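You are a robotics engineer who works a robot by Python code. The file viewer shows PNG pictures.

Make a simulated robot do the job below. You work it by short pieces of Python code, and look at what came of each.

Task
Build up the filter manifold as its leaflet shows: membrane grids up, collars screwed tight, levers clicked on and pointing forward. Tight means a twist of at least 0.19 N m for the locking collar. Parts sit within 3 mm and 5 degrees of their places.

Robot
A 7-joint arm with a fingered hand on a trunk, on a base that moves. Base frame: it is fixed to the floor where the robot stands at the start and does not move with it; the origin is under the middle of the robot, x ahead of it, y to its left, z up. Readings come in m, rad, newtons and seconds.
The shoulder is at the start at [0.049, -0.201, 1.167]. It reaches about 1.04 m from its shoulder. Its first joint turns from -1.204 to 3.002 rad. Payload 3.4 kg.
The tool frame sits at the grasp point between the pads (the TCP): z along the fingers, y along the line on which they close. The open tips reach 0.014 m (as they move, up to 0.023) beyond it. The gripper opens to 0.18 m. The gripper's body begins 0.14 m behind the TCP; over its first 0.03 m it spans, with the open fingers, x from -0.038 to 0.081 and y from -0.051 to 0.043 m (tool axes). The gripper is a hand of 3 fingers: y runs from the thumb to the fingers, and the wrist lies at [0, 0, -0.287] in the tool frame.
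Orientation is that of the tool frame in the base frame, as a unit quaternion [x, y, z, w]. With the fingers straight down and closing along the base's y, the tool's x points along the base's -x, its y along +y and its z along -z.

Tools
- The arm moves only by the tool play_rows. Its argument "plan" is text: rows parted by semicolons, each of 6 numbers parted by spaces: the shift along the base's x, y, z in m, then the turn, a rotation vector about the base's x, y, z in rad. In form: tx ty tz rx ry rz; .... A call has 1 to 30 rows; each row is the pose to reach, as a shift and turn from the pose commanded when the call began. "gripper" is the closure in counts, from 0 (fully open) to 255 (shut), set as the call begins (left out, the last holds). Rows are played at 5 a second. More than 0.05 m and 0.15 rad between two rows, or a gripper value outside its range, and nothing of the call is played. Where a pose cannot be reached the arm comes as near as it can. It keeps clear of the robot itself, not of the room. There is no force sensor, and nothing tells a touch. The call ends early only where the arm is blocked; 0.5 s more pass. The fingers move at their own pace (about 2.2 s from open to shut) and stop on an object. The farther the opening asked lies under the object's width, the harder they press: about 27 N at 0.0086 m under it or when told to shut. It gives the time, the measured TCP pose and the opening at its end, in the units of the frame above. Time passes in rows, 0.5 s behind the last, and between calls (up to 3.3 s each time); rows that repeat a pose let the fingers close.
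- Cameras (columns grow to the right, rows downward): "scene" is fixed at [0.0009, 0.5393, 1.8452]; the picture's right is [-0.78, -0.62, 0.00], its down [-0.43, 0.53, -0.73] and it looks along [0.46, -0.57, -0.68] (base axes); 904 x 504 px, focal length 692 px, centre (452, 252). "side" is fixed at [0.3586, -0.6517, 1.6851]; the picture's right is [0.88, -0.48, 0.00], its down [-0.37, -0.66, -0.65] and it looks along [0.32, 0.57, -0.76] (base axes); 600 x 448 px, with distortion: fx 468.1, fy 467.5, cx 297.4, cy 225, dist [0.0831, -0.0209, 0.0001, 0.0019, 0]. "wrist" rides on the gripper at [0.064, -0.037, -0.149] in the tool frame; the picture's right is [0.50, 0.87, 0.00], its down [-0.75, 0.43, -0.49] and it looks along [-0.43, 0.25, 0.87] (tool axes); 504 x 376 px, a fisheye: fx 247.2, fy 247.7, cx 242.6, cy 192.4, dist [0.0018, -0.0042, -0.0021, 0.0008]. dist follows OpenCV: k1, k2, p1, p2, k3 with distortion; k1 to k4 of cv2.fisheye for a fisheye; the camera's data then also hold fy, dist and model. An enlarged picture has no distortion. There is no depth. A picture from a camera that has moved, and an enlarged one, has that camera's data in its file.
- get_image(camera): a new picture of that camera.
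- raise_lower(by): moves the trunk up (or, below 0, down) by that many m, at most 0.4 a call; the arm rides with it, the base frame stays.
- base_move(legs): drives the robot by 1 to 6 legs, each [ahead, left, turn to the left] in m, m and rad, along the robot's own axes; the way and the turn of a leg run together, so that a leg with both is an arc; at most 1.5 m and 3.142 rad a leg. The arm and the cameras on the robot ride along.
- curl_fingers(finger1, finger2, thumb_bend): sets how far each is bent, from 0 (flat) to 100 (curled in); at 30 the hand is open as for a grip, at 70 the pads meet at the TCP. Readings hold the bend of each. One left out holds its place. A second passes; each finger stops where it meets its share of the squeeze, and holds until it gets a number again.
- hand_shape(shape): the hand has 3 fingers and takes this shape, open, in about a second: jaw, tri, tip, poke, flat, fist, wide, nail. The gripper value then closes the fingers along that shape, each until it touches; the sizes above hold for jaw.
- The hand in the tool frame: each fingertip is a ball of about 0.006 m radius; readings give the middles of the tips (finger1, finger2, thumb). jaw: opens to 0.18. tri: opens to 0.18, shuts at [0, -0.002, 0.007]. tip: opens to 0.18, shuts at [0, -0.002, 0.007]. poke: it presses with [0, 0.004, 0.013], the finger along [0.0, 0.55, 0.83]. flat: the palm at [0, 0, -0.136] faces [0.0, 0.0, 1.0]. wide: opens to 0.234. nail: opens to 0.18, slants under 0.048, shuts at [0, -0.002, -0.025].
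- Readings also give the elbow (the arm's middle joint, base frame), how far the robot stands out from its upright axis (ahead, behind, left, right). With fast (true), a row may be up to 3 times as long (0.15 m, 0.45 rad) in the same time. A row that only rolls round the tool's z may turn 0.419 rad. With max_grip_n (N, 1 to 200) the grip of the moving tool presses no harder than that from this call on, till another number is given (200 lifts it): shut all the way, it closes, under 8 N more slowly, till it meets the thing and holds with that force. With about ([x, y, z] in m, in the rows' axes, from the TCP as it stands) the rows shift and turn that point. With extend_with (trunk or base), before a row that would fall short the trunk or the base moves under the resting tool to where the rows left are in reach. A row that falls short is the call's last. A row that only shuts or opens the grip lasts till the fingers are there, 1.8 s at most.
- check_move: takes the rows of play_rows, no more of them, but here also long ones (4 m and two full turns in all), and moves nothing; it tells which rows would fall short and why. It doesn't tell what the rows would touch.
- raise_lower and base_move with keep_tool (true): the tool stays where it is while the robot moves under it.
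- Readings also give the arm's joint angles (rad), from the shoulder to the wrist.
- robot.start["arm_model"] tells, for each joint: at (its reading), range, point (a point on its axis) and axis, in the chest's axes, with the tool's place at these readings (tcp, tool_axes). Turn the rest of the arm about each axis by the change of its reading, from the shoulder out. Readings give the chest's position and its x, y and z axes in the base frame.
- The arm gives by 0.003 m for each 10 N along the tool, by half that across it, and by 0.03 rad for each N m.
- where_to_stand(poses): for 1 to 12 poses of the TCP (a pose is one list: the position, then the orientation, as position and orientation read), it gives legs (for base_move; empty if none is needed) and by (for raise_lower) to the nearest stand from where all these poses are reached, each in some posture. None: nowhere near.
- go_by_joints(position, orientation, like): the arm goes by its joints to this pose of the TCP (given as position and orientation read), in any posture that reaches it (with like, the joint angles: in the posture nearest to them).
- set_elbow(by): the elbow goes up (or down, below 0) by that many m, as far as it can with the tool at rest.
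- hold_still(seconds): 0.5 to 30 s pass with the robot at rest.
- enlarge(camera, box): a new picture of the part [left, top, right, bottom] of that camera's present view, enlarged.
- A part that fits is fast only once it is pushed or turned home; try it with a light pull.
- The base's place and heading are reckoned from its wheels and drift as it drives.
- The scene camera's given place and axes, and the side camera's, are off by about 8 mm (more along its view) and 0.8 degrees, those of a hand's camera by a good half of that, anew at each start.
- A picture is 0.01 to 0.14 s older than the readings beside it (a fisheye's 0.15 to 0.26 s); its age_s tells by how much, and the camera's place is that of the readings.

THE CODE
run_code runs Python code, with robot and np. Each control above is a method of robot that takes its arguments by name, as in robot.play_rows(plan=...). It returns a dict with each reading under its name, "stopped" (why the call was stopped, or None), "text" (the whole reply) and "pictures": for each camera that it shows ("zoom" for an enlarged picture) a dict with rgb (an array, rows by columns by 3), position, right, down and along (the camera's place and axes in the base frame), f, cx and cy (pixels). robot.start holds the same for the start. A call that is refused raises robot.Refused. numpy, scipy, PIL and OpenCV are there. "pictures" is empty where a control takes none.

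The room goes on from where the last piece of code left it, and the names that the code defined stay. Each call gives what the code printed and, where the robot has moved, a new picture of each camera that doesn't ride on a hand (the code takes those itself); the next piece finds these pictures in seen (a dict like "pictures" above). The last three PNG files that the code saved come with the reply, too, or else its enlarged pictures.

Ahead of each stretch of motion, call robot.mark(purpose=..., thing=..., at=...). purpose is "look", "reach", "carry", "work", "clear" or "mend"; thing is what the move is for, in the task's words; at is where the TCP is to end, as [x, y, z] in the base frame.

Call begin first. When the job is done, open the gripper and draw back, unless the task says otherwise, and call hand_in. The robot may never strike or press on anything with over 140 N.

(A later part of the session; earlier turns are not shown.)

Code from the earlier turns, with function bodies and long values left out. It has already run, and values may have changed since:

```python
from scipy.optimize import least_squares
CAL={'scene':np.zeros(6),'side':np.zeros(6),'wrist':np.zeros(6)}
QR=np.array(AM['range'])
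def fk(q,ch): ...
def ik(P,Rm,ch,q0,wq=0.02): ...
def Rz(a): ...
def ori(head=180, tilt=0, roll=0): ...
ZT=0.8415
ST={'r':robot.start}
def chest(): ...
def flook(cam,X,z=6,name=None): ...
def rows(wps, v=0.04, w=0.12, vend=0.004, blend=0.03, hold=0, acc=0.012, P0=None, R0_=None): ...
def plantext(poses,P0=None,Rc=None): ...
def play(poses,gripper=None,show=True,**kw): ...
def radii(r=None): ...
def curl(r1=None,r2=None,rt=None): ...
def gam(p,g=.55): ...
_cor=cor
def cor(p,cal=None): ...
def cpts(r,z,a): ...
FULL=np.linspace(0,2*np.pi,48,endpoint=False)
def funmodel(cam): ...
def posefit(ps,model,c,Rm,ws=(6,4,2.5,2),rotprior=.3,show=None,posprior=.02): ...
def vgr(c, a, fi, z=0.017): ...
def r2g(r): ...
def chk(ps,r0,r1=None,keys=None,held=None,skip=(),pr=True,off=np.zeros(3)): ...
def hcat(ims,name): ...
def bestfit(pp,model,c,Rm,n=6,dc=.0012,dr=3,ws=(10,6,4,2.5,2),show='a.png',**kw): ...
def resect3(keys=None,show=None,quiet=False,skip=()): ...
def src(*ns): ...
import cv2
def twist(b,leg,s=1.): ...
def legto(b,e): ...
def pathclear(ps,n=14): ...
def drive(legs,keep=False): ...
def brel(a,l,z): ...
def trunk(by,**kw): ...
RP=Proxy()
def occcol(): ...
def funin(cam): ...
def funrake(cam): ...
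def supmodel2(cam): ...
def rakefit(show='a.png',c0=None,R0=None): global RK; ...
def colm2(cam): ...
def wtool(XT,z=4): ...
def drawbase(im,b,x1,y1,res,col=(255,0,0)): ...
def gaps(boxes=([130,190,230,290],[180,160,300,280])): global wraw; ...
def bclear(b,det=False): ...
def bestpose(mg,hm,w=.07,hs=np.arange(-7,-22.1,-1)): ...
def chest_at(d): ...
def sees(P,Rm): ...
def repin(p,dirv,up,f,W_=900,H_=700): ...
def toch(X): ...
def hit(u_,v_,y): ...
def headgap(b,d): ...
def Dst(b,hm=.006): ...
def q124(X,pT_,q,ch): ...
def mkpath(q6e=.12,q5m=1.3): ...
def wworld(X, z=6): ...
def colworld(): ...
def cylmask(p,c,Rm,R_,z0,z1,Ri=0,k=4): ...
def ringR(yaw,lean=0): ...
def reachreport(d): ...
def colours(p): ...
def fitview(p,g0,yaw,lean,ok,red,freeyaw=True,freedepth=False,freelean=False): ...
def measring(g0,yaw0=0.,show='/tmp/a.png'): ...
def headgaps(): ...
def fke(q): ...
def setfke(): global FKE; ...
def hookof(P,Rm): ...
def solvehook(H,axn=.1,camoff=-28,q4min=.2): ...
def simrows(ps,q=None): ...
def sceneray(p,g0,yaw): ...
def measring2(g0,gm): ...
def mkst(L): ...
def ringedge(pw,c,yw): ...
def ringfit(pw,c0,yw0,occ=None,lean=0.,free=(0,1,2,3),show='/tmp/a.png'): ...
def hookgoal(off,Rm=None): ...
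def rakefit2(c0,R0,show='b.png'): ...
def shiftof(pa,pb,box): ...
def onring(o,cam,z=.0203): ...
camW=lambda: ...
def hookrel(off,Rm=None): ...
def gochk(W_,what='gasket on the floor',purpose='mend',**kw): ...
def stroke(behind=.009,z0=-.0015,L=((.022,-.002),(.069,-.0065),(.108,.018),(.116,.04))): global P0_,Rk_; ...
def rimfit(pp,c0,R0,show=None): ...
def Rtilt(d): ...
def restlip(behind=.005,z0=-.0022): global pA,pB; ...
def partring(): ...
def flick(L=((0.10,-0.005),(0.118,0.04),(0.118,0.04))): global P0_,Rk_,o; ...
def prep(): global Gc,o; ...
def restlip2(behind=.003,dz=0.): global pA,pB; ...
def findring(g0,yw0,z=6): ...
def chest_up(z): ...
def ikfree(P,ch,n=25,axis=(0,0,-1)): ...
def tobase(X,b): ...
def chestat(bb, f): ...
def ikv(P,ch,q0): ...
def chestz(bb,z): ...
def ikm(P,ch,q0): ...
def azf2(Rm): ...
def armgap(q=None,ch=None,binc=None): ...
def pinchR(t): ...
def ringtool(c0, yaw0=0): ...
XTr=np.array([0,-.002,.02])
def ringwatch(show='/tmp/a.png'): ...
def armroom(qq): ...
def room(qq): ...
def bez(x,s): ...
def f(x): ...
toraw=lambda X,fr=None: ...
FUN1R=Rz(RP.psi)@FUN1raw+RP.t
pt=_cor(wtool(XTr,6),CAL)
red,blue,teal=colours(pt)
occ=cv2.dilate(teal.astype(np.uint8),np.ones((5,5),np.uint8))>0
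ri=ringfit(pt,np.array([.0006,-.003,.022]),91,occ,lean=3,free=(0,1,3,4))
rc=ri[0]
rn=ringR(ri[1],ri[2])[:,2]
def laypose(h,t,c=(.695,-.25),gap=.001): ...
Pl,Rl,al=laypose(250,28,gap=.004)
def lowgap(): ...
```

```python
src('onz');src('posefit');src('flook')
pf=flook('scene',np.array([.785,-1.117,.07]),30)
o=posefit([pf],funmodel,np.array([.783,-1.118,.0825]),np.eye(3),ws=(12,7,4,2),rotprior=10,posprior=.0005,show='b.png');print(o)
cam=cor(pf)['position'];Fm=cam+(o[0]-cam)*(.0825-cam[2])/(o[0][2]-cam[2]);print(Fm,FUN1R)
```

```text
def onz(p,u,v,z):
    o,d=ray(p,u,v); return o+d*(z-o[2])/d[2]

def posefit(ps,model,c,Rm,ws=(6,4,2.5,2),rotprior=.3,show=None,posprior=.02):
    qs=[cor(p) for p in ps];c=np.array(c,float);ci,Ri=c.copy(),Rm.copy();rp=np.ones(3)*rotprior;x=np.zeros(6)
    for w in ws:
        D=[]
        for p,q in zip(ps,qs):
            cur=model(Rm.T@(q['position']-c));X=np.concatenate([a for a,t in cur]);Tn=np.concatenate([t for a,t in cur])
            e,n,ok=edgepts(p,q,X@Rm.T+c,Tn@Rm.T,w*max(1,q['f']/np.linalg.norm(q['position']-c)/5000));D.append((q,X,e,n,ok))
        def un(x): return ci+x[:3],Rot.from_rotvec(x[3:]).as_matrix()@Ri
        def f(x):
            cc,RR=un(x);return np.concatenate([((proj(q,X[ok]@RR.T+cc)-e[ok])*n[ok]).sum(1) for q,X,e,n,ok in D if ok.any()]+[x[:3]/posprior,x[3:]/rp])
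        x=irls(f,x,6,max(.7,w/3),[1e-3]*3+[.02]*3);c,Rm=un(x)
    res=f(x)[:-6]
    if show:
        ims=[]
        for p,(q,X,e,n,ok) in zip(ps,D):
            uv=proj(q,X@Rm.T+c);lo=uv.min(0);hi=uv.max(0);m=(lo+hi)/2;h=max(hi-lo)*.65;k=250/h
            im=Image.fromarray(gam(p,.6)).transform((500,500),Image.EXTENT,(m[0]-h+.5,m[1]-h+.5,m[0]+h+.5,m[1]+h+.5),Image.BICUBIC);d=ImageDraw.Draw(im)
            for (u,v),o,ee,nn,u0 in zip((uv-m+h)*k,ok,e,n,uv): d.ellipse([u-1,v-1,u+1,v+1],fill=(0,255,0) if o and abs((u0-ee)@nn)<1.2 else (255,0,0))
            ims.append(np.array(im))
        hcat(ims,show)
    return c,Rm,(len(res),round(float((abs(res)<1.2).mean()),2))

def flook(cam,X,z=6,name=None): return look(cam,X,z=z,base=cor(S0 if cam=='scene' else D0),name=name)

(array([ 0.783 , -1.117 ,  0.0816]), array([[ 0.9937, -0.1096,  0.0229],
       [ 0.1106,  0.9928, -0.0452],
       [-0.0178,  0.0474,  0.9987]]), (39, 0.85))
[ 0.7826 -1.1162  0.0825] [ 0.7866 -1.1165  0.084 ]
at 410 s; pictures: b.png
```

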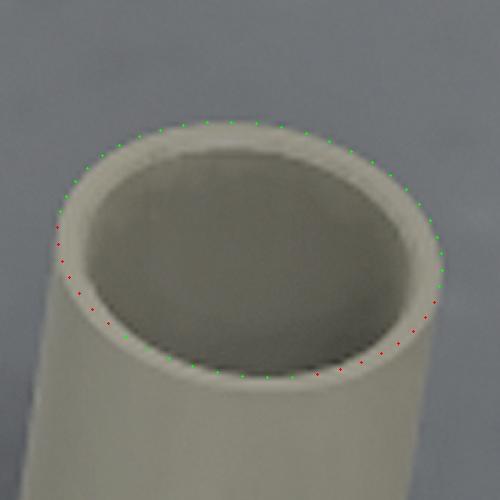

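```python
def vert(az): return vgr([0,0],az,1)[1]
def jplan(q0,q1,want=(.09,.075,.06,.1),n=8,wreg=.15,tiltw=0,rm=None):
    rm=rm or room
    def bez(x,s): return q0*(1-s)**3+3*x[:7]*s*(1-s)**2+3*x[7:]*s*s*(1-s)+q1*s**3
    ss=np.linspace(0,1,16)[1:-1];x0=np.r_[q0+(q1-q0)/3,q0+(q1-q0)*2/3]
    def f(x):
        Q=[bez(x,s) for s in ss];return np.r_[np.concatenate([np.maximum(0,np.array(want)-rm(a))*20 for a in Q]),np.concatenate([np.maximum(0,.2-np.minimum(a-QR[:,0],QR[:,1]-a)) for a in Q]),wreg*(x-x0),np.concatenate([fk(a,chest())[1][:2,2]*tiltw for a in Q])]
    s_=least_squares(f,x0,max_nfev=30);Q=[bez(s_.x,s) for s in np.linspace(0,1,n+1)[1:]];W=[fke(a) for a in Q]
    for a,w in zip(Q,W): print(a.round(2),w[0].round(3),w[1][:,2].round(2),rm(a).round(3))
    return W,Q
setfke();q=np.array(ST['r']['joint angles']);FUN1R=np.array([.785,-1.116,.0825])
Rup=ori(250,38,0);Pup=np.array([.68,-.30,1.0]);q_up,e=simrows(rows([(Pup,Rup)]))
Rf=vert(10);Pf=FUN1R+[0,0,.26];q_f,e=simrows([(Pf,Rf)],np.array([.7,.8,-.6,1.6,.7,-1.3,-.6]));print(q_up.round(2),q_f.round(2),e)
W_,Q=jplan(q_up,q_f)
ps_=rows([(ST['cP']+[0,-.012,.04],ST['cR']),(Pup,Rup)]+W_,v=.048,w=.14,blend=.05);print(len(ps_),RP.check_move(plan=plantext(ps_[:30]))['text'][:100])
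print(chk(ps_[:10],np.array([.022,.022,.042]),.034,pr=False))
ch=chestat(np.array(ST['r']['robot x, y, heading']),1);qq,e=ik(FUN1R-FKE[0],FKE[1].T@Rf,ch,q_f,.03);print(qq.round(2),e,armgap(qq,ch))
```

```text
[ 2.18 -0.18 -1.11  2.08  1.45 -1.41  0.96] [ 0.63  0.85 -0.69  1.53  0.86 -1.29 -0.96] 0.0002296264698769156
[ 2.09  0.   -0.87  2.2   1.44 -1.5   0.72] [ 0.715 -0.378  1.097] [ 0.28  0.7  -0.65] [0.136 0.186 0.06  0.229]
[ 1.92  0.14 -0.79  2.29  1.43 -1.56  0.48] [ 0.763 -0.447  1.072] [ 0.31  0.71 -0.64] [0.135 0.165 0.064 0.217]
[ 1.69  0.26 -0.83  2.33  1.4  -1.58  0.24] [ 0.8   -0.495  0.968] [ 0.25  0.66 -0.71] [0.103 0.086 0.112 0.199]
[ 1.43  0.36 -0.93  2.32  1.36 -1.57  0.  ] [ 0.804 -0.529  0.822] [ 0.1  0.6 -0.8] [0.089 0.092 0.155 0.175]
[ 1.16  0.46 -1.02  2.25  1.29 -1.53 -0.24] [ 0.778 -0.567  0.666] [-0.07  0.54 -0.84] [0.089 0.132 0.222 0.148]
[ 0.92  0.56 -1.05  2.1   1.18 -1.47 -0.48] [ 0.751 -0.638  0.514] [-0.16  0.47 -0.87] [0.093 0.2   0.351 0.122]
[ 0.74  0.69 -0.96  1.86  1.04 -1.39 -0.72] [ 0.755 -0.797  0.38 ] [-0.13  0.33 -0.93] [0.093 0.35  0.518 0.102]
[ 0.63  0.85 -0.69  1.53  0.86 -1.29 -0.96] [ 0.785 -1.116  0.343] [ 0. -0. -1.] [0.088 0.471 0.645 0.091]
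36 every row is in reach
fingertips at the last pose, as now bent (base frame): [[0.76, -0.943, 0.356],
(26.7, 'shelf', 'f1a')
[ 0.8   0.59 -0.79  0.98  0.78 -0.93 -1.15] 0.0006933578103369007 bin 0.054 bench 0.122 elbow [ 0.51 -1.04  0.6 ]
at 410 s; pictures: scene, side
```

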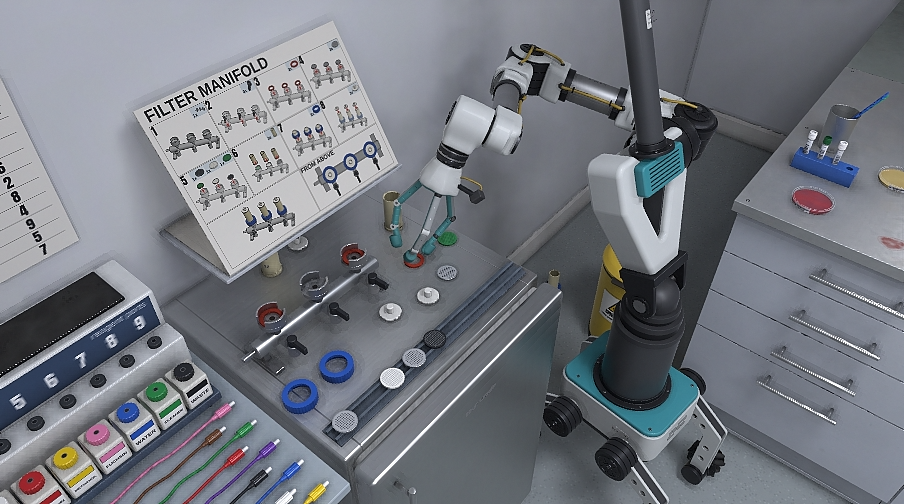

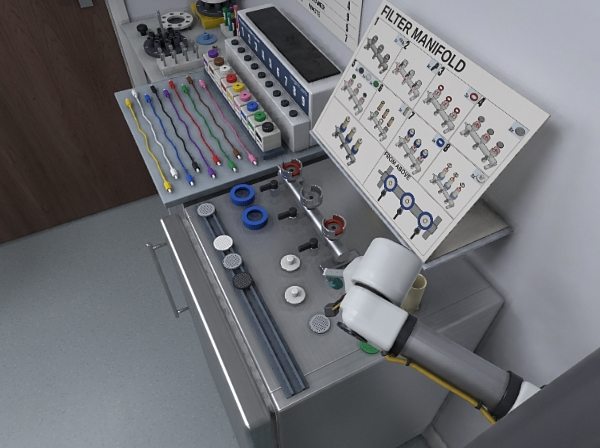

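```python
W2=[(ST['cP']+[0,-.012,.04],ST['cR']),(np.array([.695,-.345,.985]),Rup),(np.array([.765,-.505,.95]),W_[2][1])]+W_[3:]
ps_=rows(W2,v=.048,w=.14,blend=.05);print(len(ps_),chk(ps_[:16],np.array([.022,.022,.042]),.034,pr=False))
qq=q.copy();mn=np.ones(4)
for p_ in ps_:
    qq,e=simrows([p_],qq)
    if p_[0][2]>.97 or p_[0][1]<-.38: mn=np.minimum(mn,room(qq))
print(mn.round(3),qq.round(2))
r=RP.check_move(plan=plantext(ps_[:30]));print(r['text'][:60])
if r['text'].startswith('every row') and mn.min()>.03:
    RP.mark(purpose='reach',thing='funnel',at=[float(x) for x in FUN1R])
    play(ps_,gripper=r2g(.026));print(armgap(),radii())
    if 'out of reach' not in ST['r']['text']:
        _=trunk(-.078);print(armgap(),headgaps())
```

```text
32 (26.2, 'shelf', 'f1a')
[0.088 0.055 0.037 0.128] [ 1.2   1.05 -1.59  1.57  1.14 -0.93 -0.71]
every row is in reach
fingertips at the last pose, as now be
t 416.8 stop None P [ 0.7825 -1.0998  0.3433] open 0.0492 bend [59.0, 59.0, 59.0] q [1.2, 1.04, -1.58, 1.6, 1.15, -0.95, -0.71] | err mm [-1.   0.  -1.1] deg [0.1  0.09 0.21]
t 417.7 stop None P [ 0.7845 -1.1155  0.3424] open 0.0492 bend [59.0, 59.0, 59.0] q [1.19, 1.05, -1.58, 1.57, 1.14, -0.95, -0.7] | err mm [-0.5  0.5 -0.1] deg [ 0.1  -0.13 -0.12]
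bin 0.129 bench 0.125 elbow [ 0.49 -1.16  0.85] (array([0.0318, 0.0307, 0.0311]), array([0.0071, 0.0082, 0.0071]))
t 419.3 stop None P [ 0.7859 -1.1152  0.2637] open 0.0492 bend [59.0, 59.0, 59.0] q [0.91, 1.07, -1.03, 1.7, 0.97, -1.11, -0.75]
out [0.645, 0.28, 0.261, 0.611] elbow [0.4628, -1.1678, 0.7328] [-0.032, 0.51] chest [ 0.151 -0.007  0.925] pitch 29.95 shoulder [ 0.422 -0.833  0.916]
bin 0.124 bench 0.117 elbow [ 0.47 -1.17  0.73] (np.float64(0.033), np.float64(0.07))
at 419 s; pictures: scene, side
```

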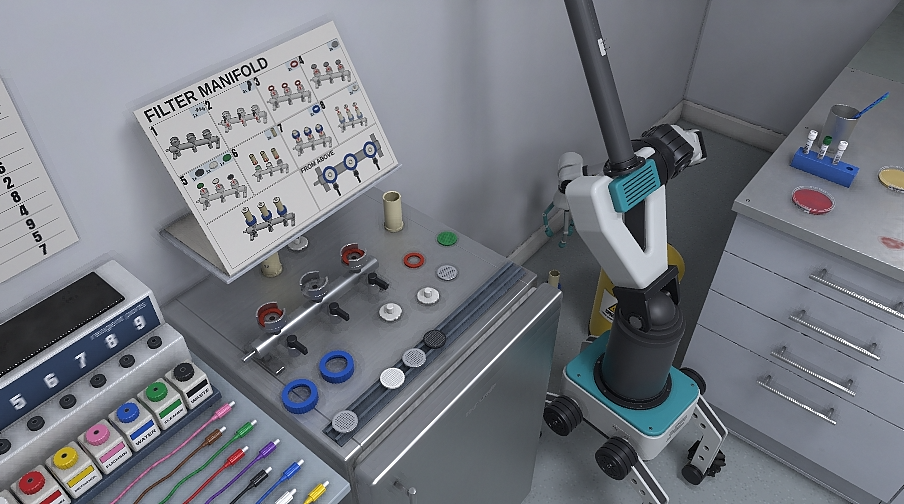

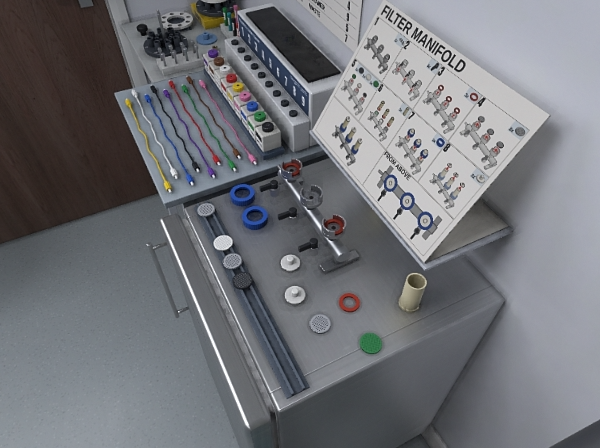

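```python
Rf=vert(10)
ok=gochk([(FUN1R+[0,0,.028],Rf)],what='funnel',purpose='reach',v=.035,acc=.012,vend=.004);print(armgap())
def funtool(c0,show='/tmp/a.png'):
    R0=ST['R'].T;c0=np.array(c0);pp=wtool(c0,4.5)
    o=bestfit([pp],lambda cam:[cpts(.019,0,FULL)],c0,R0,n=5,dc=.002,dr=.1,ws=(12,7,4,2),rotprior=1e-4)
    o=rimfit(pp,o[0],R0,show=show);print('rim in tool',o);return o[0]/1000
ct=funtool(ST['R'].T@(FUN1R-ST['P']))
```

```text
t 421.4 stop None P [ 0.7846 -1.1163  0.1101] open 0.0492 bend [59.0, 59.0, 59.0] q [0.9, 0.76, -1.09, 1.16, 0.93, -0.87, -0.95] | err mm [-0.4 -0.3 -0.4] deg [-0.02 -0.11 -0.12]
bin 0.086 bench 0.120 elbow [ 0.51 -1.09  0.64]
rim in tool (array([-2.94,  0.32, 30.17]), 171, np.float64(0.43))
at 421 s; pictures: scene, side, a.png, a.png
```

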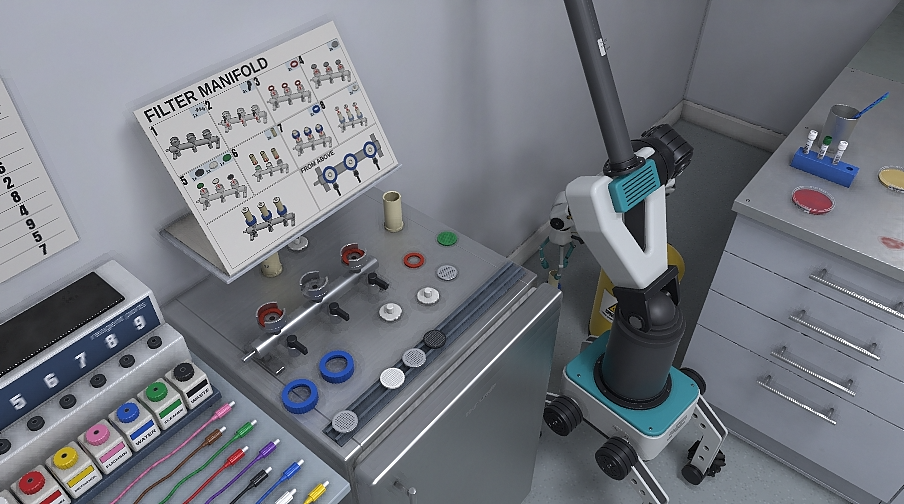

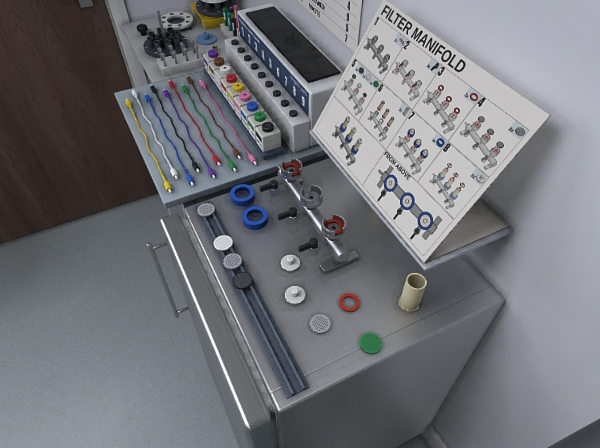

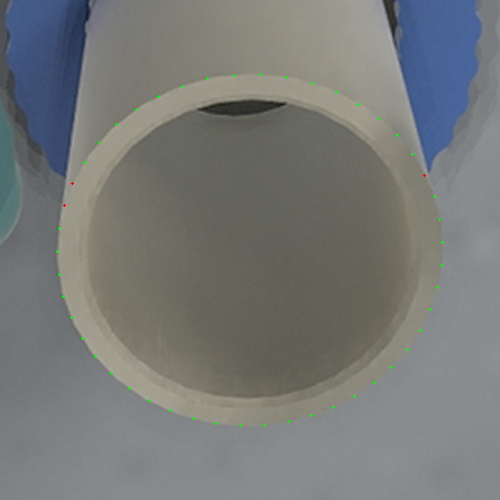

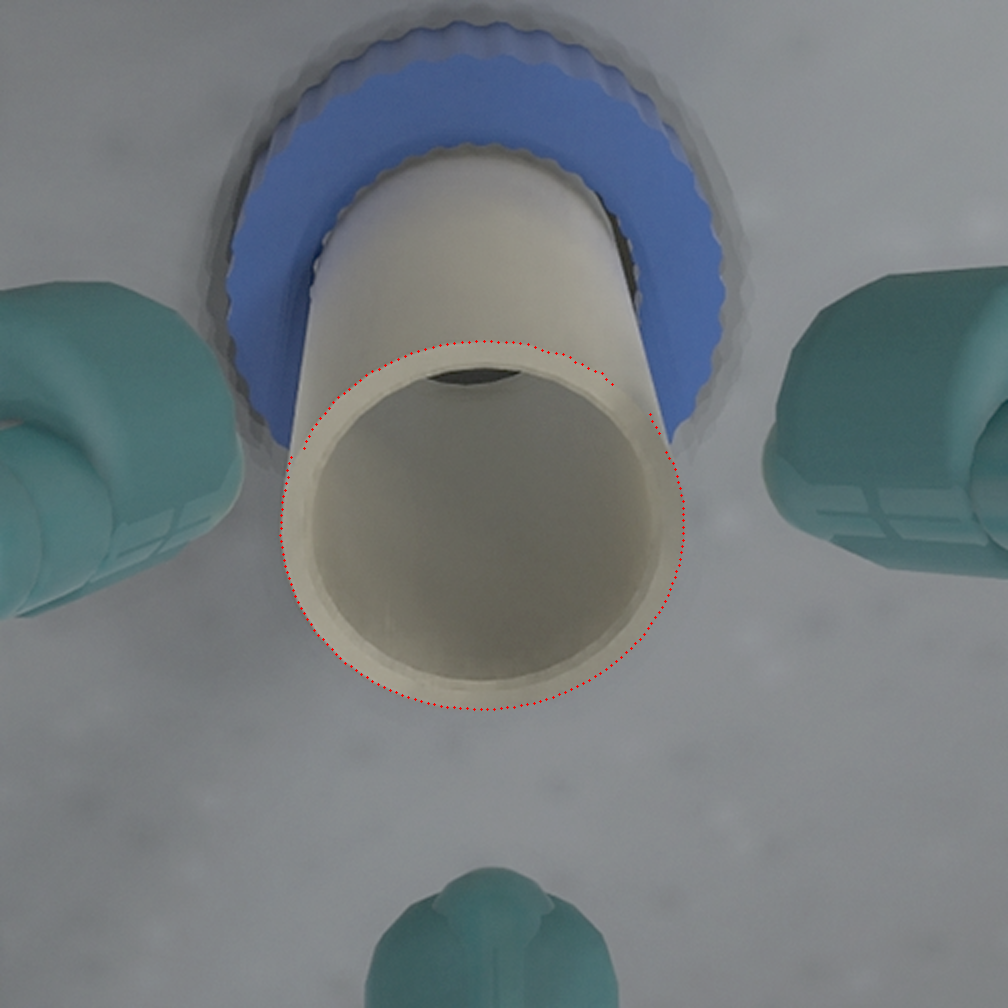

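```python
goal=np.array([-.0003,.0003,-.0028]);Pn=ST['cP']+ST['R']@(ct-goal)
ok=gochk([(Pn+[0,0,.02],Rf),(Pn,Rf)],what='funnel',purpose='reach',v=.01,acc=.006,vend=.002,blend=.005)
ct=funtool(goal,show=None);print(armgap())
if np.linalg.norm((ct-goal)[:2])<.0022 and abs(ct[2]-goal[2])<.003:
    curl(.0215,.0215,.0215)
    ok=gochk([(ST['cP']+[0,0,.03],Rf)],what='funnel',purpose='carry',v=.012,acc=.006)
    o4=rimfit(wtool(np.array([0,0,.005]),z=4.5),np.array([-.001,.001,-.002]),ST['R'].T,show='/tmp/a.png');print(o4)
```

```text
t 422.7 stop None P [ 0.7877 -1.1185  0.0784] open 0.0492 bend [59.0, 59.0, 59.0] q [0.92, 0.66, -1.1, 0.96, 0.96, -0.81, -1.04] | err mm [ 0.1 -1.6  0.9] deg [-0.02 -0.11 -0.12]
rim in tool (array([-0.08,  1.  , -3.78]), 165, np.float64(0.23))
bin 0.072 bench 0.122 elbow [ 0.53 -1.07  0.63]
t 424.0 stop None P [ 0.7866 -1.1179  0.0777] open 0.0246 bend [62.0, 62.0, 63.0] q [0.92, 0.66, -1.1, 0.96, 0.96, -0.81, -1.04] | err mm [-1.  -1.   0.2] deg [-0.02 -0.11 -0.12]
{'finger1': 63.4, 'finger2': 63.4, 'thumb_bend': 63.4} (array([0.0232, 0.0245, 0.0227]), array([0.0081, 0.0079, 0.008 ]))
t 425.1 stop None P [ 0.787  -1.1158  0.1081] open 0.0244 bend [62.0, 62.0, 63.0] q [0.9, 0.74, -1.09, 1.13, 0.92, -0.87, -0.96] | err mm [-0.6  1.1  0.6] deg [-0.13 -0.09 -0.12]
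(array([-1.33,  1.11, -4.35]), 102, np.float64(0.43))
at 425 s; pictures: scene, side, a.png, a.png
```

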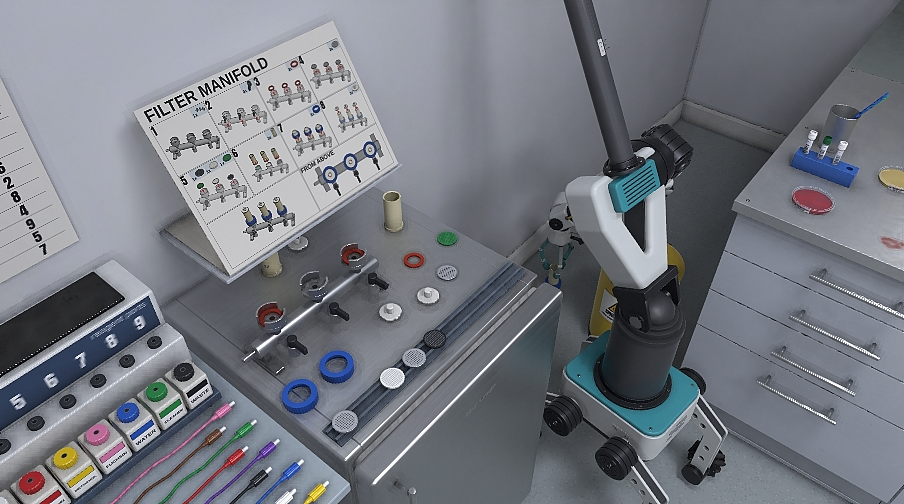

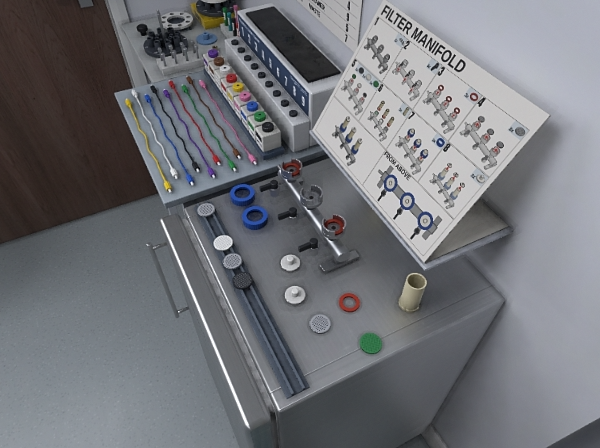

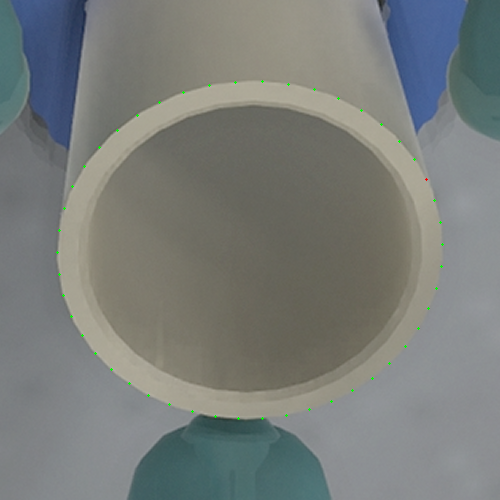

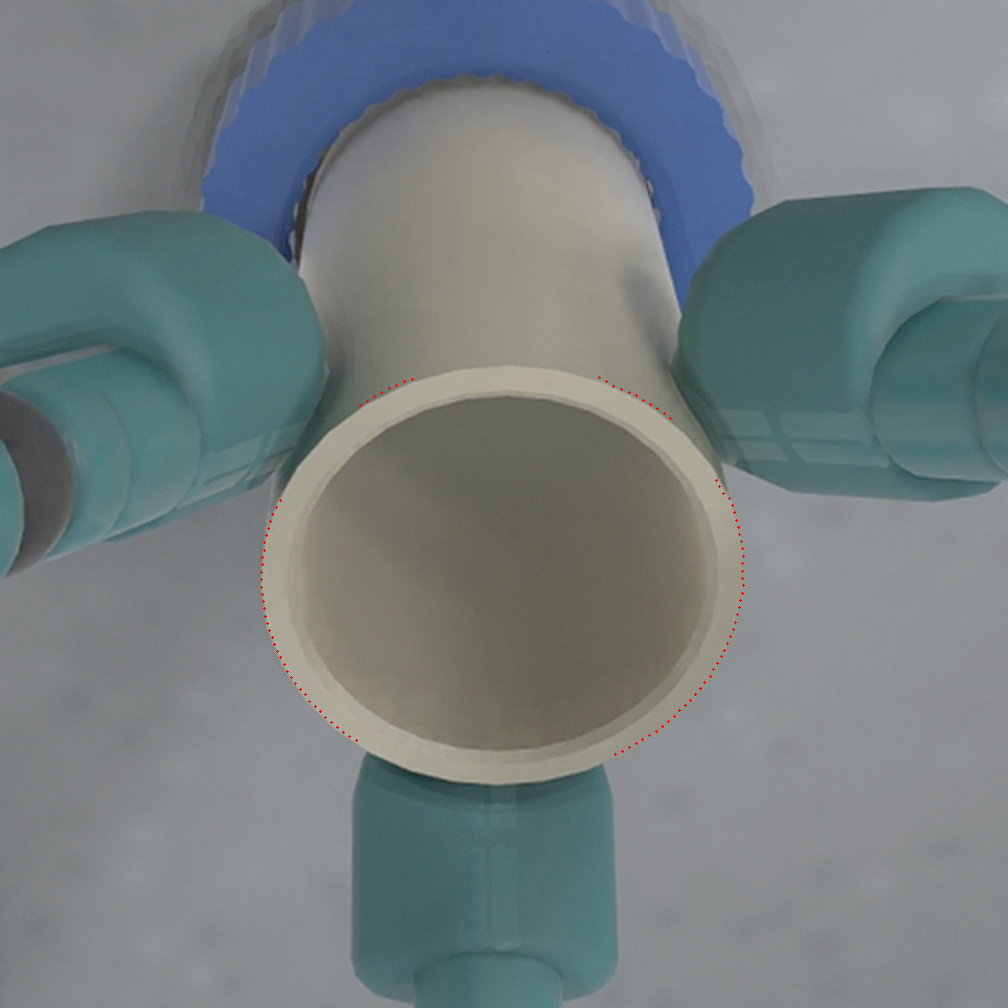

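```python
RK=(np.array([-.0012,.0011,-.0040]),ST['R'].T@Rz(0));pK0=wtool(np.array([0,0,.005]),z=4.5)
b=np.array(ST['r']['robot x, y, heading']);setfke();q=np.array(ST['r']['joint angles'])
H=np.array([.735,-.88,.30]);ps_=rows([(ST['cP']+[0,0,.05],Rf),(H,Rf)],v=.04);q1,e=simrows(ps_);print(q1.round(2),e,armgap(q1),RP.check_move(plan=plantext(ps_))['text'][:60])
q2=q1
for f in (.75,.5,.25,0):
    ch=chestat(b,f);q2,e=ik(H+[0,0,.245*(1-f)]-FKE[0],FKE[1].T@Rf,ch,q2,.03);print(f,q2.round(2),round(e,3),armgap(q2,ch))
b3=np.array([.078,-.57,-.147])
bs=np.array([.2909,-.5996,-.146])   # the same stand in the frame in which the obstacles were measured
print(pathclear([b,b3],10)[0].round(3),pathclear([bs,b3],10)[0].round(3),bclear(b3,True))
q3=q2
for s in (.33,.66,1):
    ch=chestat(b+(b3-b)*s,0);q3,e=ik(H+[0,0,.245]-FKE[0],FKE[1].T@Rf,ch,q3,.03);print(s,q3.round(2),round(e,3),armgap(q3,ch))
```

```text
[ 0.79  0.86 -1.1   2.13  0.61 -1.45 -0.25] 0.00014643279264798227 bin 0.137 bench 0.118 elbow [ 0.47 -1.12  0.66] every row is in reach
fingertips at the last pose, as now be
0.75 [ 0.77  0.85 -1.12  2.07  0.66 -1.45 -0.28] 0.0 bin 0.147 bench 0.104 elbow [ 0.46 -1.11  0.72]
0.5 [ 0.74  0.82 -1.15  1.99  0.71 -1.43 -0.31] 0.0 bin 0.173 bench 0.110 elbow [ 0.45 -1.1   0.79]
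0.25 [ 0.71  0.78 -1.18  1.91  0.76 -1.42 -0.34] 0.0 bin 0.210 bench 0.120 elbow [ 0.45 -1.09  0.85]
0 [ 0.67  0.75 -1.21  1.82  0.81 -1.4  -0.38] 0.0 bin 0.256 bench 0.139 elbow [ 0.44 -1.08  0.92]
[0.018 0.022 0.026 0.03  0.027 0.023 0.025 0.034 0.042 0.045] [0.028 0.028 0.026 0.023 0.021 0.018 0.022 0.032 0.042 0.045] {'cab': 0.065, 'bench': 0.072, 'plinth': 0.076, 'hand': 0.045, 'binw': 0.188, 'bin': 0.239, 'pedal': 0.149, 'wall': 0.608}
0.33 [ 0.78  0.64 -1.19  1.59  0.88 -1.39 -0.5 ] 0.0 bin 0.256 bench 0.115 elbow [ 0.42 -1.04  0.92]
0.66 [ 0.89  0.51 -1.19  1.3   0.94 -1.36 -0.65] 0.0 bin 0.256 bench 0.100 elbow [ 0.4  -0.99  0.93]
1 [ 1.03  0.31 -1.21  0.85  1.01 -1.28 -0.86] 0.001 bin 0.256 bench 0.102 elbow [ 0.39 -0.91  0.95]
at 425 s; pictures: scene, side, 2254_zoom.png
```

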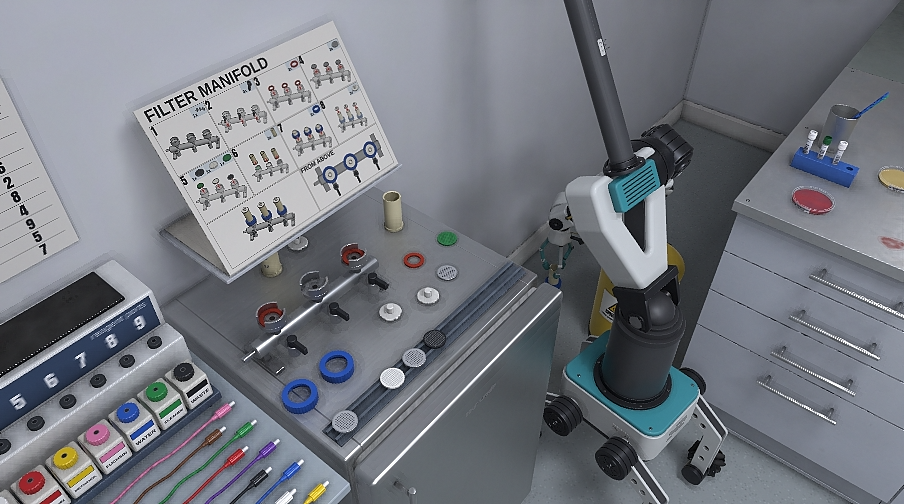

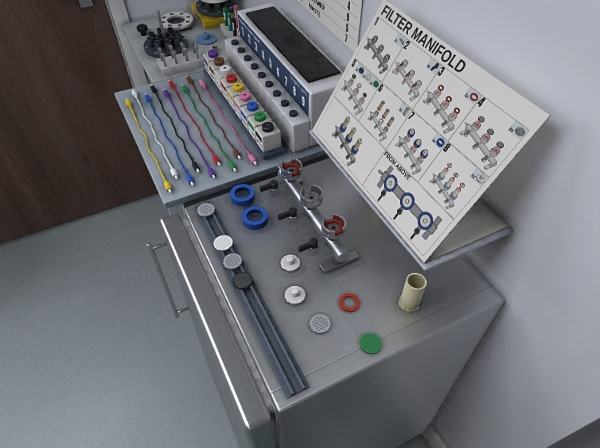

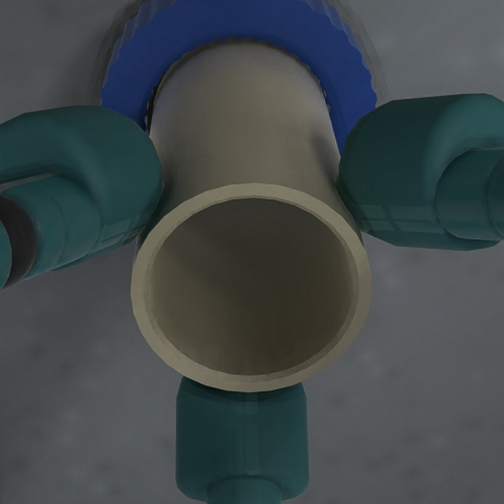

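```python
ok=gochk([(ST['cP']+[0,0,.05],Rf),(H,Rf)],what='funnel',purpose='carry',v=.04)
RP.mark(purpose='carry',thing='funnel',at=[float(x) for x in H+[0,0,.243]]);_=trunk(.243);print(armgap())
best=None
for x2 in (.07,.09):
  for y2 in (-.59,-.582,-.574,-.566):
    for h2 in (-12,-11,-10,-9,-8):
        e=np.array([x2,y2,np.radians(h2)]);lg=legto(b,e);c1=pathclear([b,e],16)[0];c2=np.array([bclear(twist(bs,lg,s)) for s in np.linspace(0,1,16)])
        sc=min(c1[3:].min(),c2[3:].min())
        if best is None or sc>best[0]: best=(sc,e,c1,c2)
print(best[1],best[2].round(3),best[3].round(3));b3=best[1]
for e in ([.08,-.30,-.1],[.08,-.16,0.]): print(pathclear([b3,np.array(e),np.array([.1246,-.056,0])],10))
```

```text
t 427.9 stop None P [ 0.7332 -0.8807  0.3007] open 0.0246 bend [62.0, 62.0, 63.0] q [0.81, 0.87, -1.13, 2.13, 0.61, -1.45, -0.23] | err mm [-1.8 -0.7  0.7] deg [-0.13 -0.09 -0.12]
t 431.2 stop None P [ 0.7342 -0.8807  0.5419] open 0.0246 bend [62.0, 62.0, 63.0] q [0.58, 0.71, -1.1, 1.81, 0.74, -1.45, -0.42]
out [0.554, 0.281, 0.261, 0.516] elbow [0.4249, -1.067, 0.9009] [-0.275, 0.267] chest [ 0.029 -0.006  1.169] pitch 5.64 shoulder [ 0.304 -0.815  1.168]
bin 0.251 bench 0.121 elbow [ 0.43 -1.06  0.9 ]
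[ 0.07   -0.582  -0.1571] [0.018 0.019 0.02  0.022 0.026 0.032 0.033 0.033 0.032 0.032 0.031 0.031 0.031 0.031 0.032 0.033] [0.028 0.029 0.029 0.027 0.026 0.025 0.024 0.023 0.022 0.023 0.026 0.032 0.039 0.038 0.039 0.04 ]
[array([0.0334, 0.0626, 0.0556, 0.0558, 0.0565, 0.0574, 0.0586, 0.0599, 0.0615, 0.0633]), array([0.0633, 0.0599, 0.0568, 0.0541, 0.0517, 0.0497, 0.048 , 0.0431, 0.0379, 0.0329])]
[array([0.0334, 0.0572, 0.0556, 0.0573, 0.0599, 0.0634, 0.0677, 0.0729, 0.0791, 0.0743]), array([0.0743, 0.0697, 0.0651, 0.0605, 0.0559, 0.0513, 0.0467, 0.0421, 0.0375, 0.0329])]
at 431 s; pictures: scene, side
```

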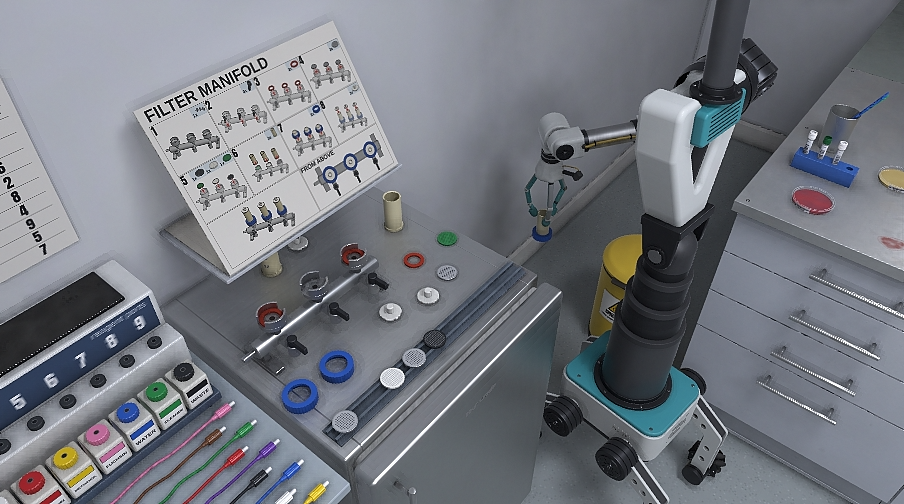

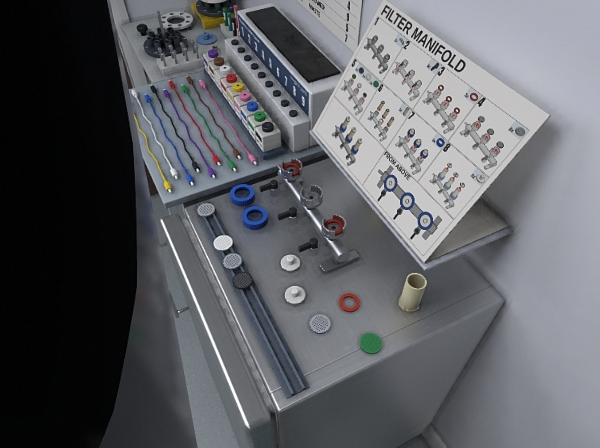

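```python
RP.mark(purpose='carry',thing='funnel',at=[float(x) for x in ST['cP']])
b=np.array(ST['r']['robot x, y, heading'])
r=drive([legto(b,np.array([.072,-.580,-.156]))],keep=True)
b=np.array(r['robot x, y, heading']);print(bclear(b,True),armgap())
print(rimfit(wtool(np.array([0,0,.005]),z=4.5),RK[0],ST['R'].T))
```

```text
t 436.6 stop None P [ 0.7349 -0.88    0.5432] open 0.0245 bend [62.0, 62.0, 63.0] q [1.0, 0.25, -1.11, 0.81, 0.92, -1.3, -0.88]
[0.071, -0.584, -0.1486] [0.773, 0.282, 0.26, 0.356] [0.3825, -0.9015, 0.946] [-0.275, 0.267] [0.1021, -0.5903, 1.1682]
{'cab': 0.078, 'bench': 0.058, 'plinth': 0.061, 'hand': 0.031, 'binw': 0.181, 'bin': 0.231, 'pedal': 0.148, 'wall': 0.614} bin 0.254 bench 0.093 elbow [ 0.38 -0.9   0.94]
(array([-1.54,  1.29, -4.34]), 133, np.float64(0.33))
at 437 s; pictures: scene, side, 2263_zoom.png
```

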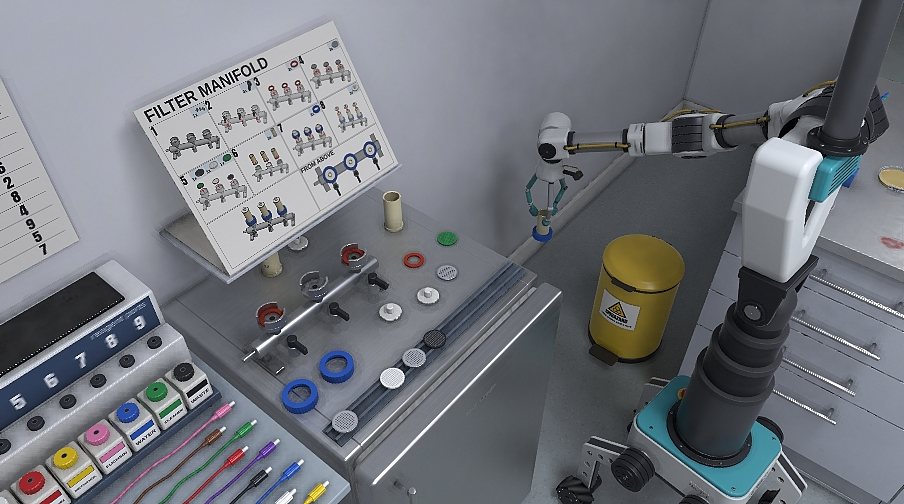

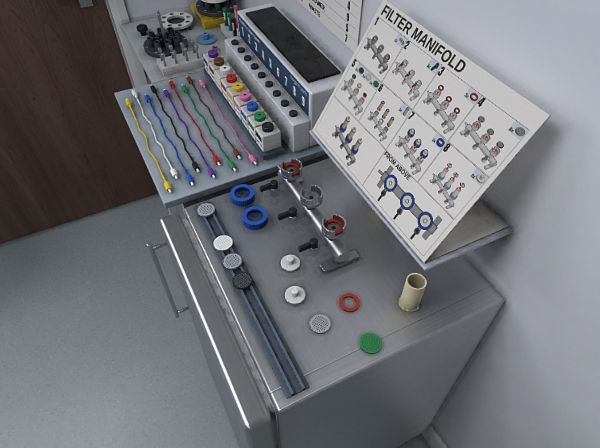

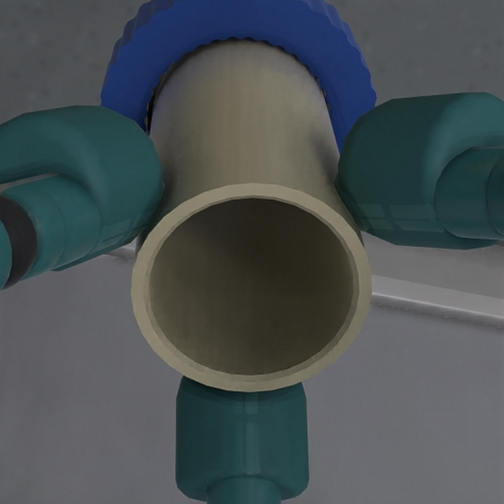

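```python
setfke();q=np.array(ST['r']['joint angles']);hb=np.degrees(b[2])
PC=brel(.47,0,1.05);RC=vert(178+hb)
for q0 in ([1.5,.6,-1.3,2.0,-1.4,1.6,0],[1.2,1.2,-1.,2.0,-1.4,1.6,0],[2.,.8,-1.6,2.0,-1.,1.4,0]):
    qC,e=simrows([(PC,RC)],np.array(q0));print(qC.round(2),round(e,4),armgap(qC),fk(qC,chest())[2][5].round(2))
print(RP.check_move(plan=plantext([(PC,RC)]))['text'])
def lindev(qa,qb):
    Pa,Pb_=fke(qa)[0],fke(qb)[0];d=(Pb_-Pa);L=np.linalg.norm(d);d/=L;out=[]
    for s in np.linspace(0,1,21):
        qq=qa+(qb-qa)*s;P_,R_=fke(qq);t_=np.clip((P_-Pa)@d,0,L);e_=P_+R_[:,2]*.09
        out.append([np.linalg.norm(P_-Pa-d*t_),min(Pa[2],Pb_[2])-P_[2],np.degrees(np.arccos(-R_[2,2])),e_[0],e_[1],*(-room(qq))])
    o=np.array(out).max(0);o[5:]*=-1;return o.round(3)
qC,e=simrows([(PC,RC)],np.array([1.5,.6,-1.3,2.0,-1.4,1.6,0]));print(lindev(q,qC))
```

```text
[ 1.83  0.43 -1.33  1.67 -1.39  1.87  0.27] 0.0003 bin 0.751 bench 0.252 elbow [ 0.42 -0.97  1.23] [ 0.54 -0.65  1.34]
[ 1.73  0.4  -1.19  1.67 -1.47  1.97  0.29] 0.0005 bin 0.751 bench 0.251 elbow [ 0.43 -0.96  1.2 ] [ 0.54 -0.65  1.34]
[ 2.15  0.46 -1.74  1.68 -1.15  1.57  0.18] 0.0002 bin 0.751 bench 0.252 elbow [ 0.39 -0.97  1.33] [ 0.54 -0.65  1.34]
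every row is in reach
fingertips at the last pose, as now bent (base frame): [[0.544, -0.667, 1.042], [0.513, -0.641, 1.043], [0.55, -0.628, 1.044]]
[  0.469   0.    100.565   1.122  -0.341  -0.144   0.2     0.118   0.087]
at 437 s; pictures: scene, side
```

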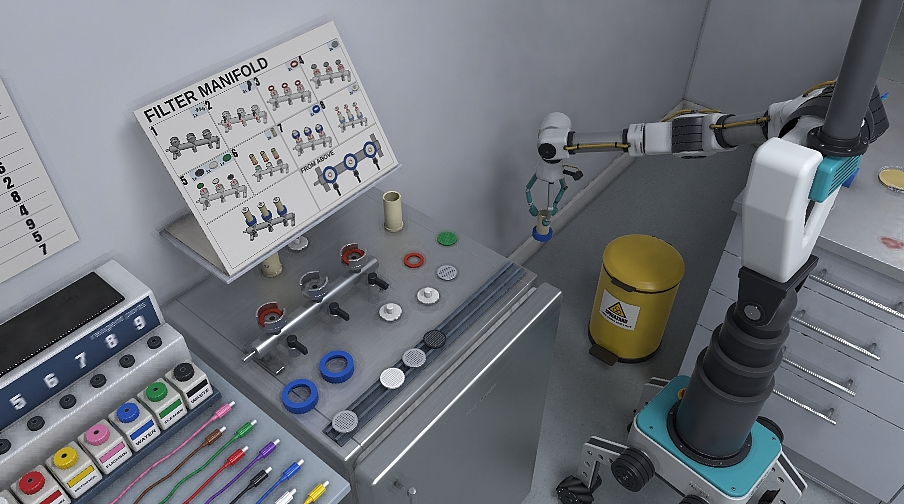

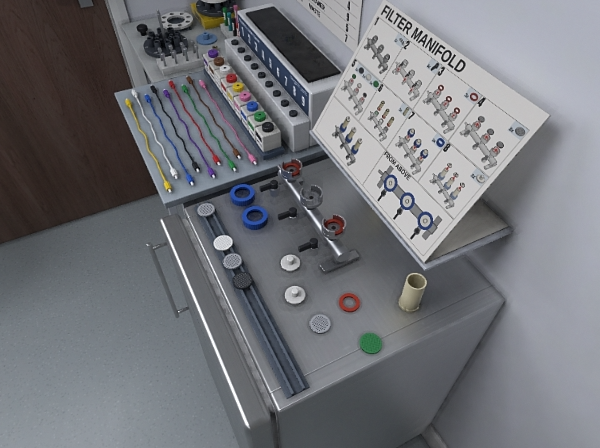

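```python
def costB(qb):
    Pa,Pb_=fke(q)[0],fke(qb)[0];d=(Pb_-Pa);L=np.linalg.norm(d);d/=L;res=[]
    for s in np.linspace(0,1,11)[1:]:
        qq=q+(qb-q)*s;P_,R_=fke(qq);t_=np.clip((P_-Pa)@d,0,L);res+=[*(P_-Pa-d*t_)*3,*R_[:2,2]*.5,*np.maximum(0,np.array([.12,.12,.12,.09])-room(qq))*20]
    Pb_,Rb_=fke(qb);res+=[*(Pb_-[.53,-.8,.72])*2,np.radians((azf2(Rb_)-140+180)%360-180)*.4,max(0,.55-qb[5])*20,max(0,qb[4]+.3)*3]
    return np.array(res)
for q0 in ([1.9,.6,-2.,1.8,-.8,.6,0],[1.6,.6,-1.6,1.8,-1.4,.6,0],[2.,.3,-2.3,1.8,-.3,.6,0]):
    s_=least_squares(costB,np.array(q0),bounds=(QR[:,0]+.15,QR[:,1]-.15),max_nfev=40);qb=s_.x;Pb_,Rb_=fke(qb)
    print(qb.round(2),Pb_.round(3),Rb_[:,2].round(2),round(azf2(Rb_)),lindev(q,qb),round(s_.cost,3))
    qq,e=simrows(rows([(PC,RC)],P0=Pb_,R0_=Rb_),qb);print('   then',qq.round(2),round(e,3))
```

```text
[ 1.05  0.42 -2.42  1.24  0.06  0.54 -0.96] [ 0.388 -0.588  0.452] [-0.24  0.74 -0.62] 140 [ 0.184  0.001 51.37   0.891 -0.515  0.069  0.138  0.388  0.056] 4.124
   then [ 2.63  0.26 -2.4   1.75 -0.64  1.15 -0.16] 0.0
[ 0.89  1.93 -1.61  2.36 -0.04  0.55 -1.42] [ 0.397 -0.847  0.922] [ 0.49  0.77 -0.41] 139 [ 0.256  0.    66.09   0.865 -0.778  0.09   0.406  0.478  0.066] 3.481
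   then [-1.07  2.57  1.5   1.77 -1.21  1.58  0.19] 0.323
[ 0.9   1.93 -1.62  2.36 -0.03  0.55 -1.48] [ 0.397 -0.849  0.923] [ 0.5   0.77 -0.41] 140 [ 0.257  0.    66.05   0.865 -0.78   0.091  0.409  0.478  0.066] 3.48
   then [-1.07  2.57  1.5   1.77 -1.21  1.58  0.19] 0.323
at 437 s; pictures: none, as the robot has not moved
```

```python
def room2(qq):
    r_=room(qq);P_,R_,J=fk(qq,chest());e_=P_+R_[:,2]*.09
    r_[0]=min(r_[0],.975+.0257*e_[1]-e_[0]-.03);r_[1]=min(r_[1],np.sqrt(max(.41-e_[0],0)**2+max(-.385-e_[1],0)**2+max(e_[2]-.86,0)**2)-.03)
    c_=chest()[0];X=np.array([P_,e_,J[5],J[6]]);body=(np.linalg.norm(X[:,:2]-c_[:2],axis=1)-.25).min()
    return np.r_[r_,body]
qC,e=simrows([(PC,RC)],np.array([2.15,.46,-1.74,1.68,-1.15,1.57,.18]))
W_,Q=jplan(q,qC,want=(.12,.12,.12,.085,.05),n=16,wreg=.12,tiltw=.25,rm=room2)
```

```text
[ 1.01  0.24 -1.3   1.01  1.02 -1.29 -0.82] [ 0.714 -0.77   0.541] [-0.    0.04 -1.  ] [0.165 0.308 0.383 0.087 0.386]
[ 1.03  0.25 -1.49  1.16  1.04 -1.24 -0.75] [ 0.676 -0.718  0.522] [-0.01  0.03 -1.  ] [0.204 0.255 0.342 0.085 0.337]
[ 1.04  0.29 -1.67  1.27  1.   -1.15 -0.69] [ 0.644 -0.711  0.496] [ 0.03 -0.02 -1.  ] [0.239 0.242 0.346 0.084 0.295]
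[ 1.06  0.34 -1.84  1.34  0.91 -1.04 -0.62] [ 0.627 -0.733  0.469] [ 0.1  -0.06 -0.99] [0.26  0.254 0.379 0.085 0.261]
[ 1.08  0.4  -1.99  1.38  0.77 -0.89 -0.55] [ 0.624 -0.767  0.45 ] [ 0.2  -0.07 -0.98] [0.268 0.286 0.424 0.087 0.239]
[ 1.12  0.47 -2.12  1.39  0.6  -0.73 -0.49] [ 0.63  -0.802  0.443] [ 0.3  -0.04 -0.95] [0.267 0.327 0.471 0.087 0.233]
[ 1.16  0.54 -2.23  1.39  0.4  -0.54 -0.42] [ 0.636 -0.827  0.447] [ 0.38  0.04 -0.92] [0.253 0.365 0.513 0.084 0.239]
[ 1.21  0.61 -2.32  1.38  0.18 -0.33 -0.35] [ 0.637 -0.84   0.461] [ 0.41  0.15 -0.9 ] [0.249 0.385 0.547 0.085 0.255]
[ 1.27  0.67 -2.38  1.36 -0.04 -0.11 -0.29] [ 0.627 -0.843  0.483] [ 0.38  0.27 -0.88] [0.262 0.395 0.562 0.093 0.277]
[ 1.35  0.72 -2.4   1.34 -0.27  0.13 -0.22] [ 0.61  -0.839  0.512] [ 0.29  0.38 -0.88] [0.285 0.386 0.557 0.109 0.301]
[ 1.44  0.74 -2.4   1.34 -0.49  0.37 -0.15] [ 0.593 -0.832  0.553] [ 0.16  0.45 -0.88] [0.294 0.373 0.54  0.137 0.293]
[ 1.54  0.75 -2.35  1.35 -0.69  0.61 -0.09] [ 0.584 -0.822  0.608] [ 0.02  0.45 -0.89] [0.295 0.363 0.513 0.178 0.27 ]
[ 1.66  0.73 -2.27  1.38 -0.87  0.86 -0.02] [ 0.588 -0.805  0.684] [-0.09  0.4  -0.91] [0.269 0.35  0.471 0.233 0.259]
[ 1.8   0.68 -2.14  1.44 -1.01  1.1   0.05] [ 0.596 -0.772  0.787] [-0.15  0.3  -0.94] [0.248 0.326 0.42  0.259 0.254]
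[ 1.96  0.59 -1.97  1.54 -1.1   1.34  0.11] [ 0.589 -0.719  0.914] [-0.13  0.17 -0.98] [0.263 0.284 0.361 0.275 0.238]
[ 2.15  0.46 -1.74  1.68 -1.15  1.57  0.18] [ 0.536 -0.654  1.05 ] [ 0.  0. -1.] [0.347 0.254 0.34  0.295 0.188]
at 437 s; pictures: none, as the robot has not moved
```

```python
for k in (7,8,9,10,11,12): print(k,lindev(q,Q[k]),lindev(Q[k],qC))
import inspect
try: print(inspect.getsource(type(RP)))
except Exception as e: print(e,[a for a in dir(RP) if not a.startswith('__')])
```

```text
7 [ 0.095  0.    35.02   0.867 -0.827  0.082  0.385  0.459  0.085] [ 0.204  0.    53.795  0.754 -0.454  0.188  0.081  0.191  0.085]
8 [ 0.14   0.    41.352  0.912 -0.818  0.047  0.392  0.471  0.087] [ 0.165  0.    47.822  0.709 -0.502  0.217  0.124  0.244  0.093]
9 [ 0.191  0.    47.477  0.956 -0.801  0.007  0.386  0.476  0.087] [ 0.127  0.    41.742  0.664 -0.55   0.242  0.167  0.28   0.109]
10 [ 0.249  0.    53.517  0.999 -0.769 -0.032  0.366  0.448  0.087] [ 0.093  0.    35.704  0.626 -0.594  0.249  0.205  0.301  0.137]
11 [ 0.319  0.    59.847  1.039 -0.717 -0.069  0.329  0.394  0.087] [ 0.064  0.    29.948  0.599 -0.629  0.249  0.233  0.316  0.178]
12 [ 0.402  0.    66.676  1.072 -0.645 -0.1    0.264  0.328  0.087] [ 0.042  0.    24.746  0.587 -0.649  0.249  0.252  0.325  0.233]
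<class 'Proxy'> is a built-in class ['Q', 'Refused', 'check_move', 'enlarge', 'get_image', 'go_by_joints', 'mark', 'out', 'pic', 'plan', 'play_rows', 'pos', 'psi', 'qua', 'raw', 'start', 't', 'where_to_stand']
at 437 s; pictures: none, as the robot has not moved
```

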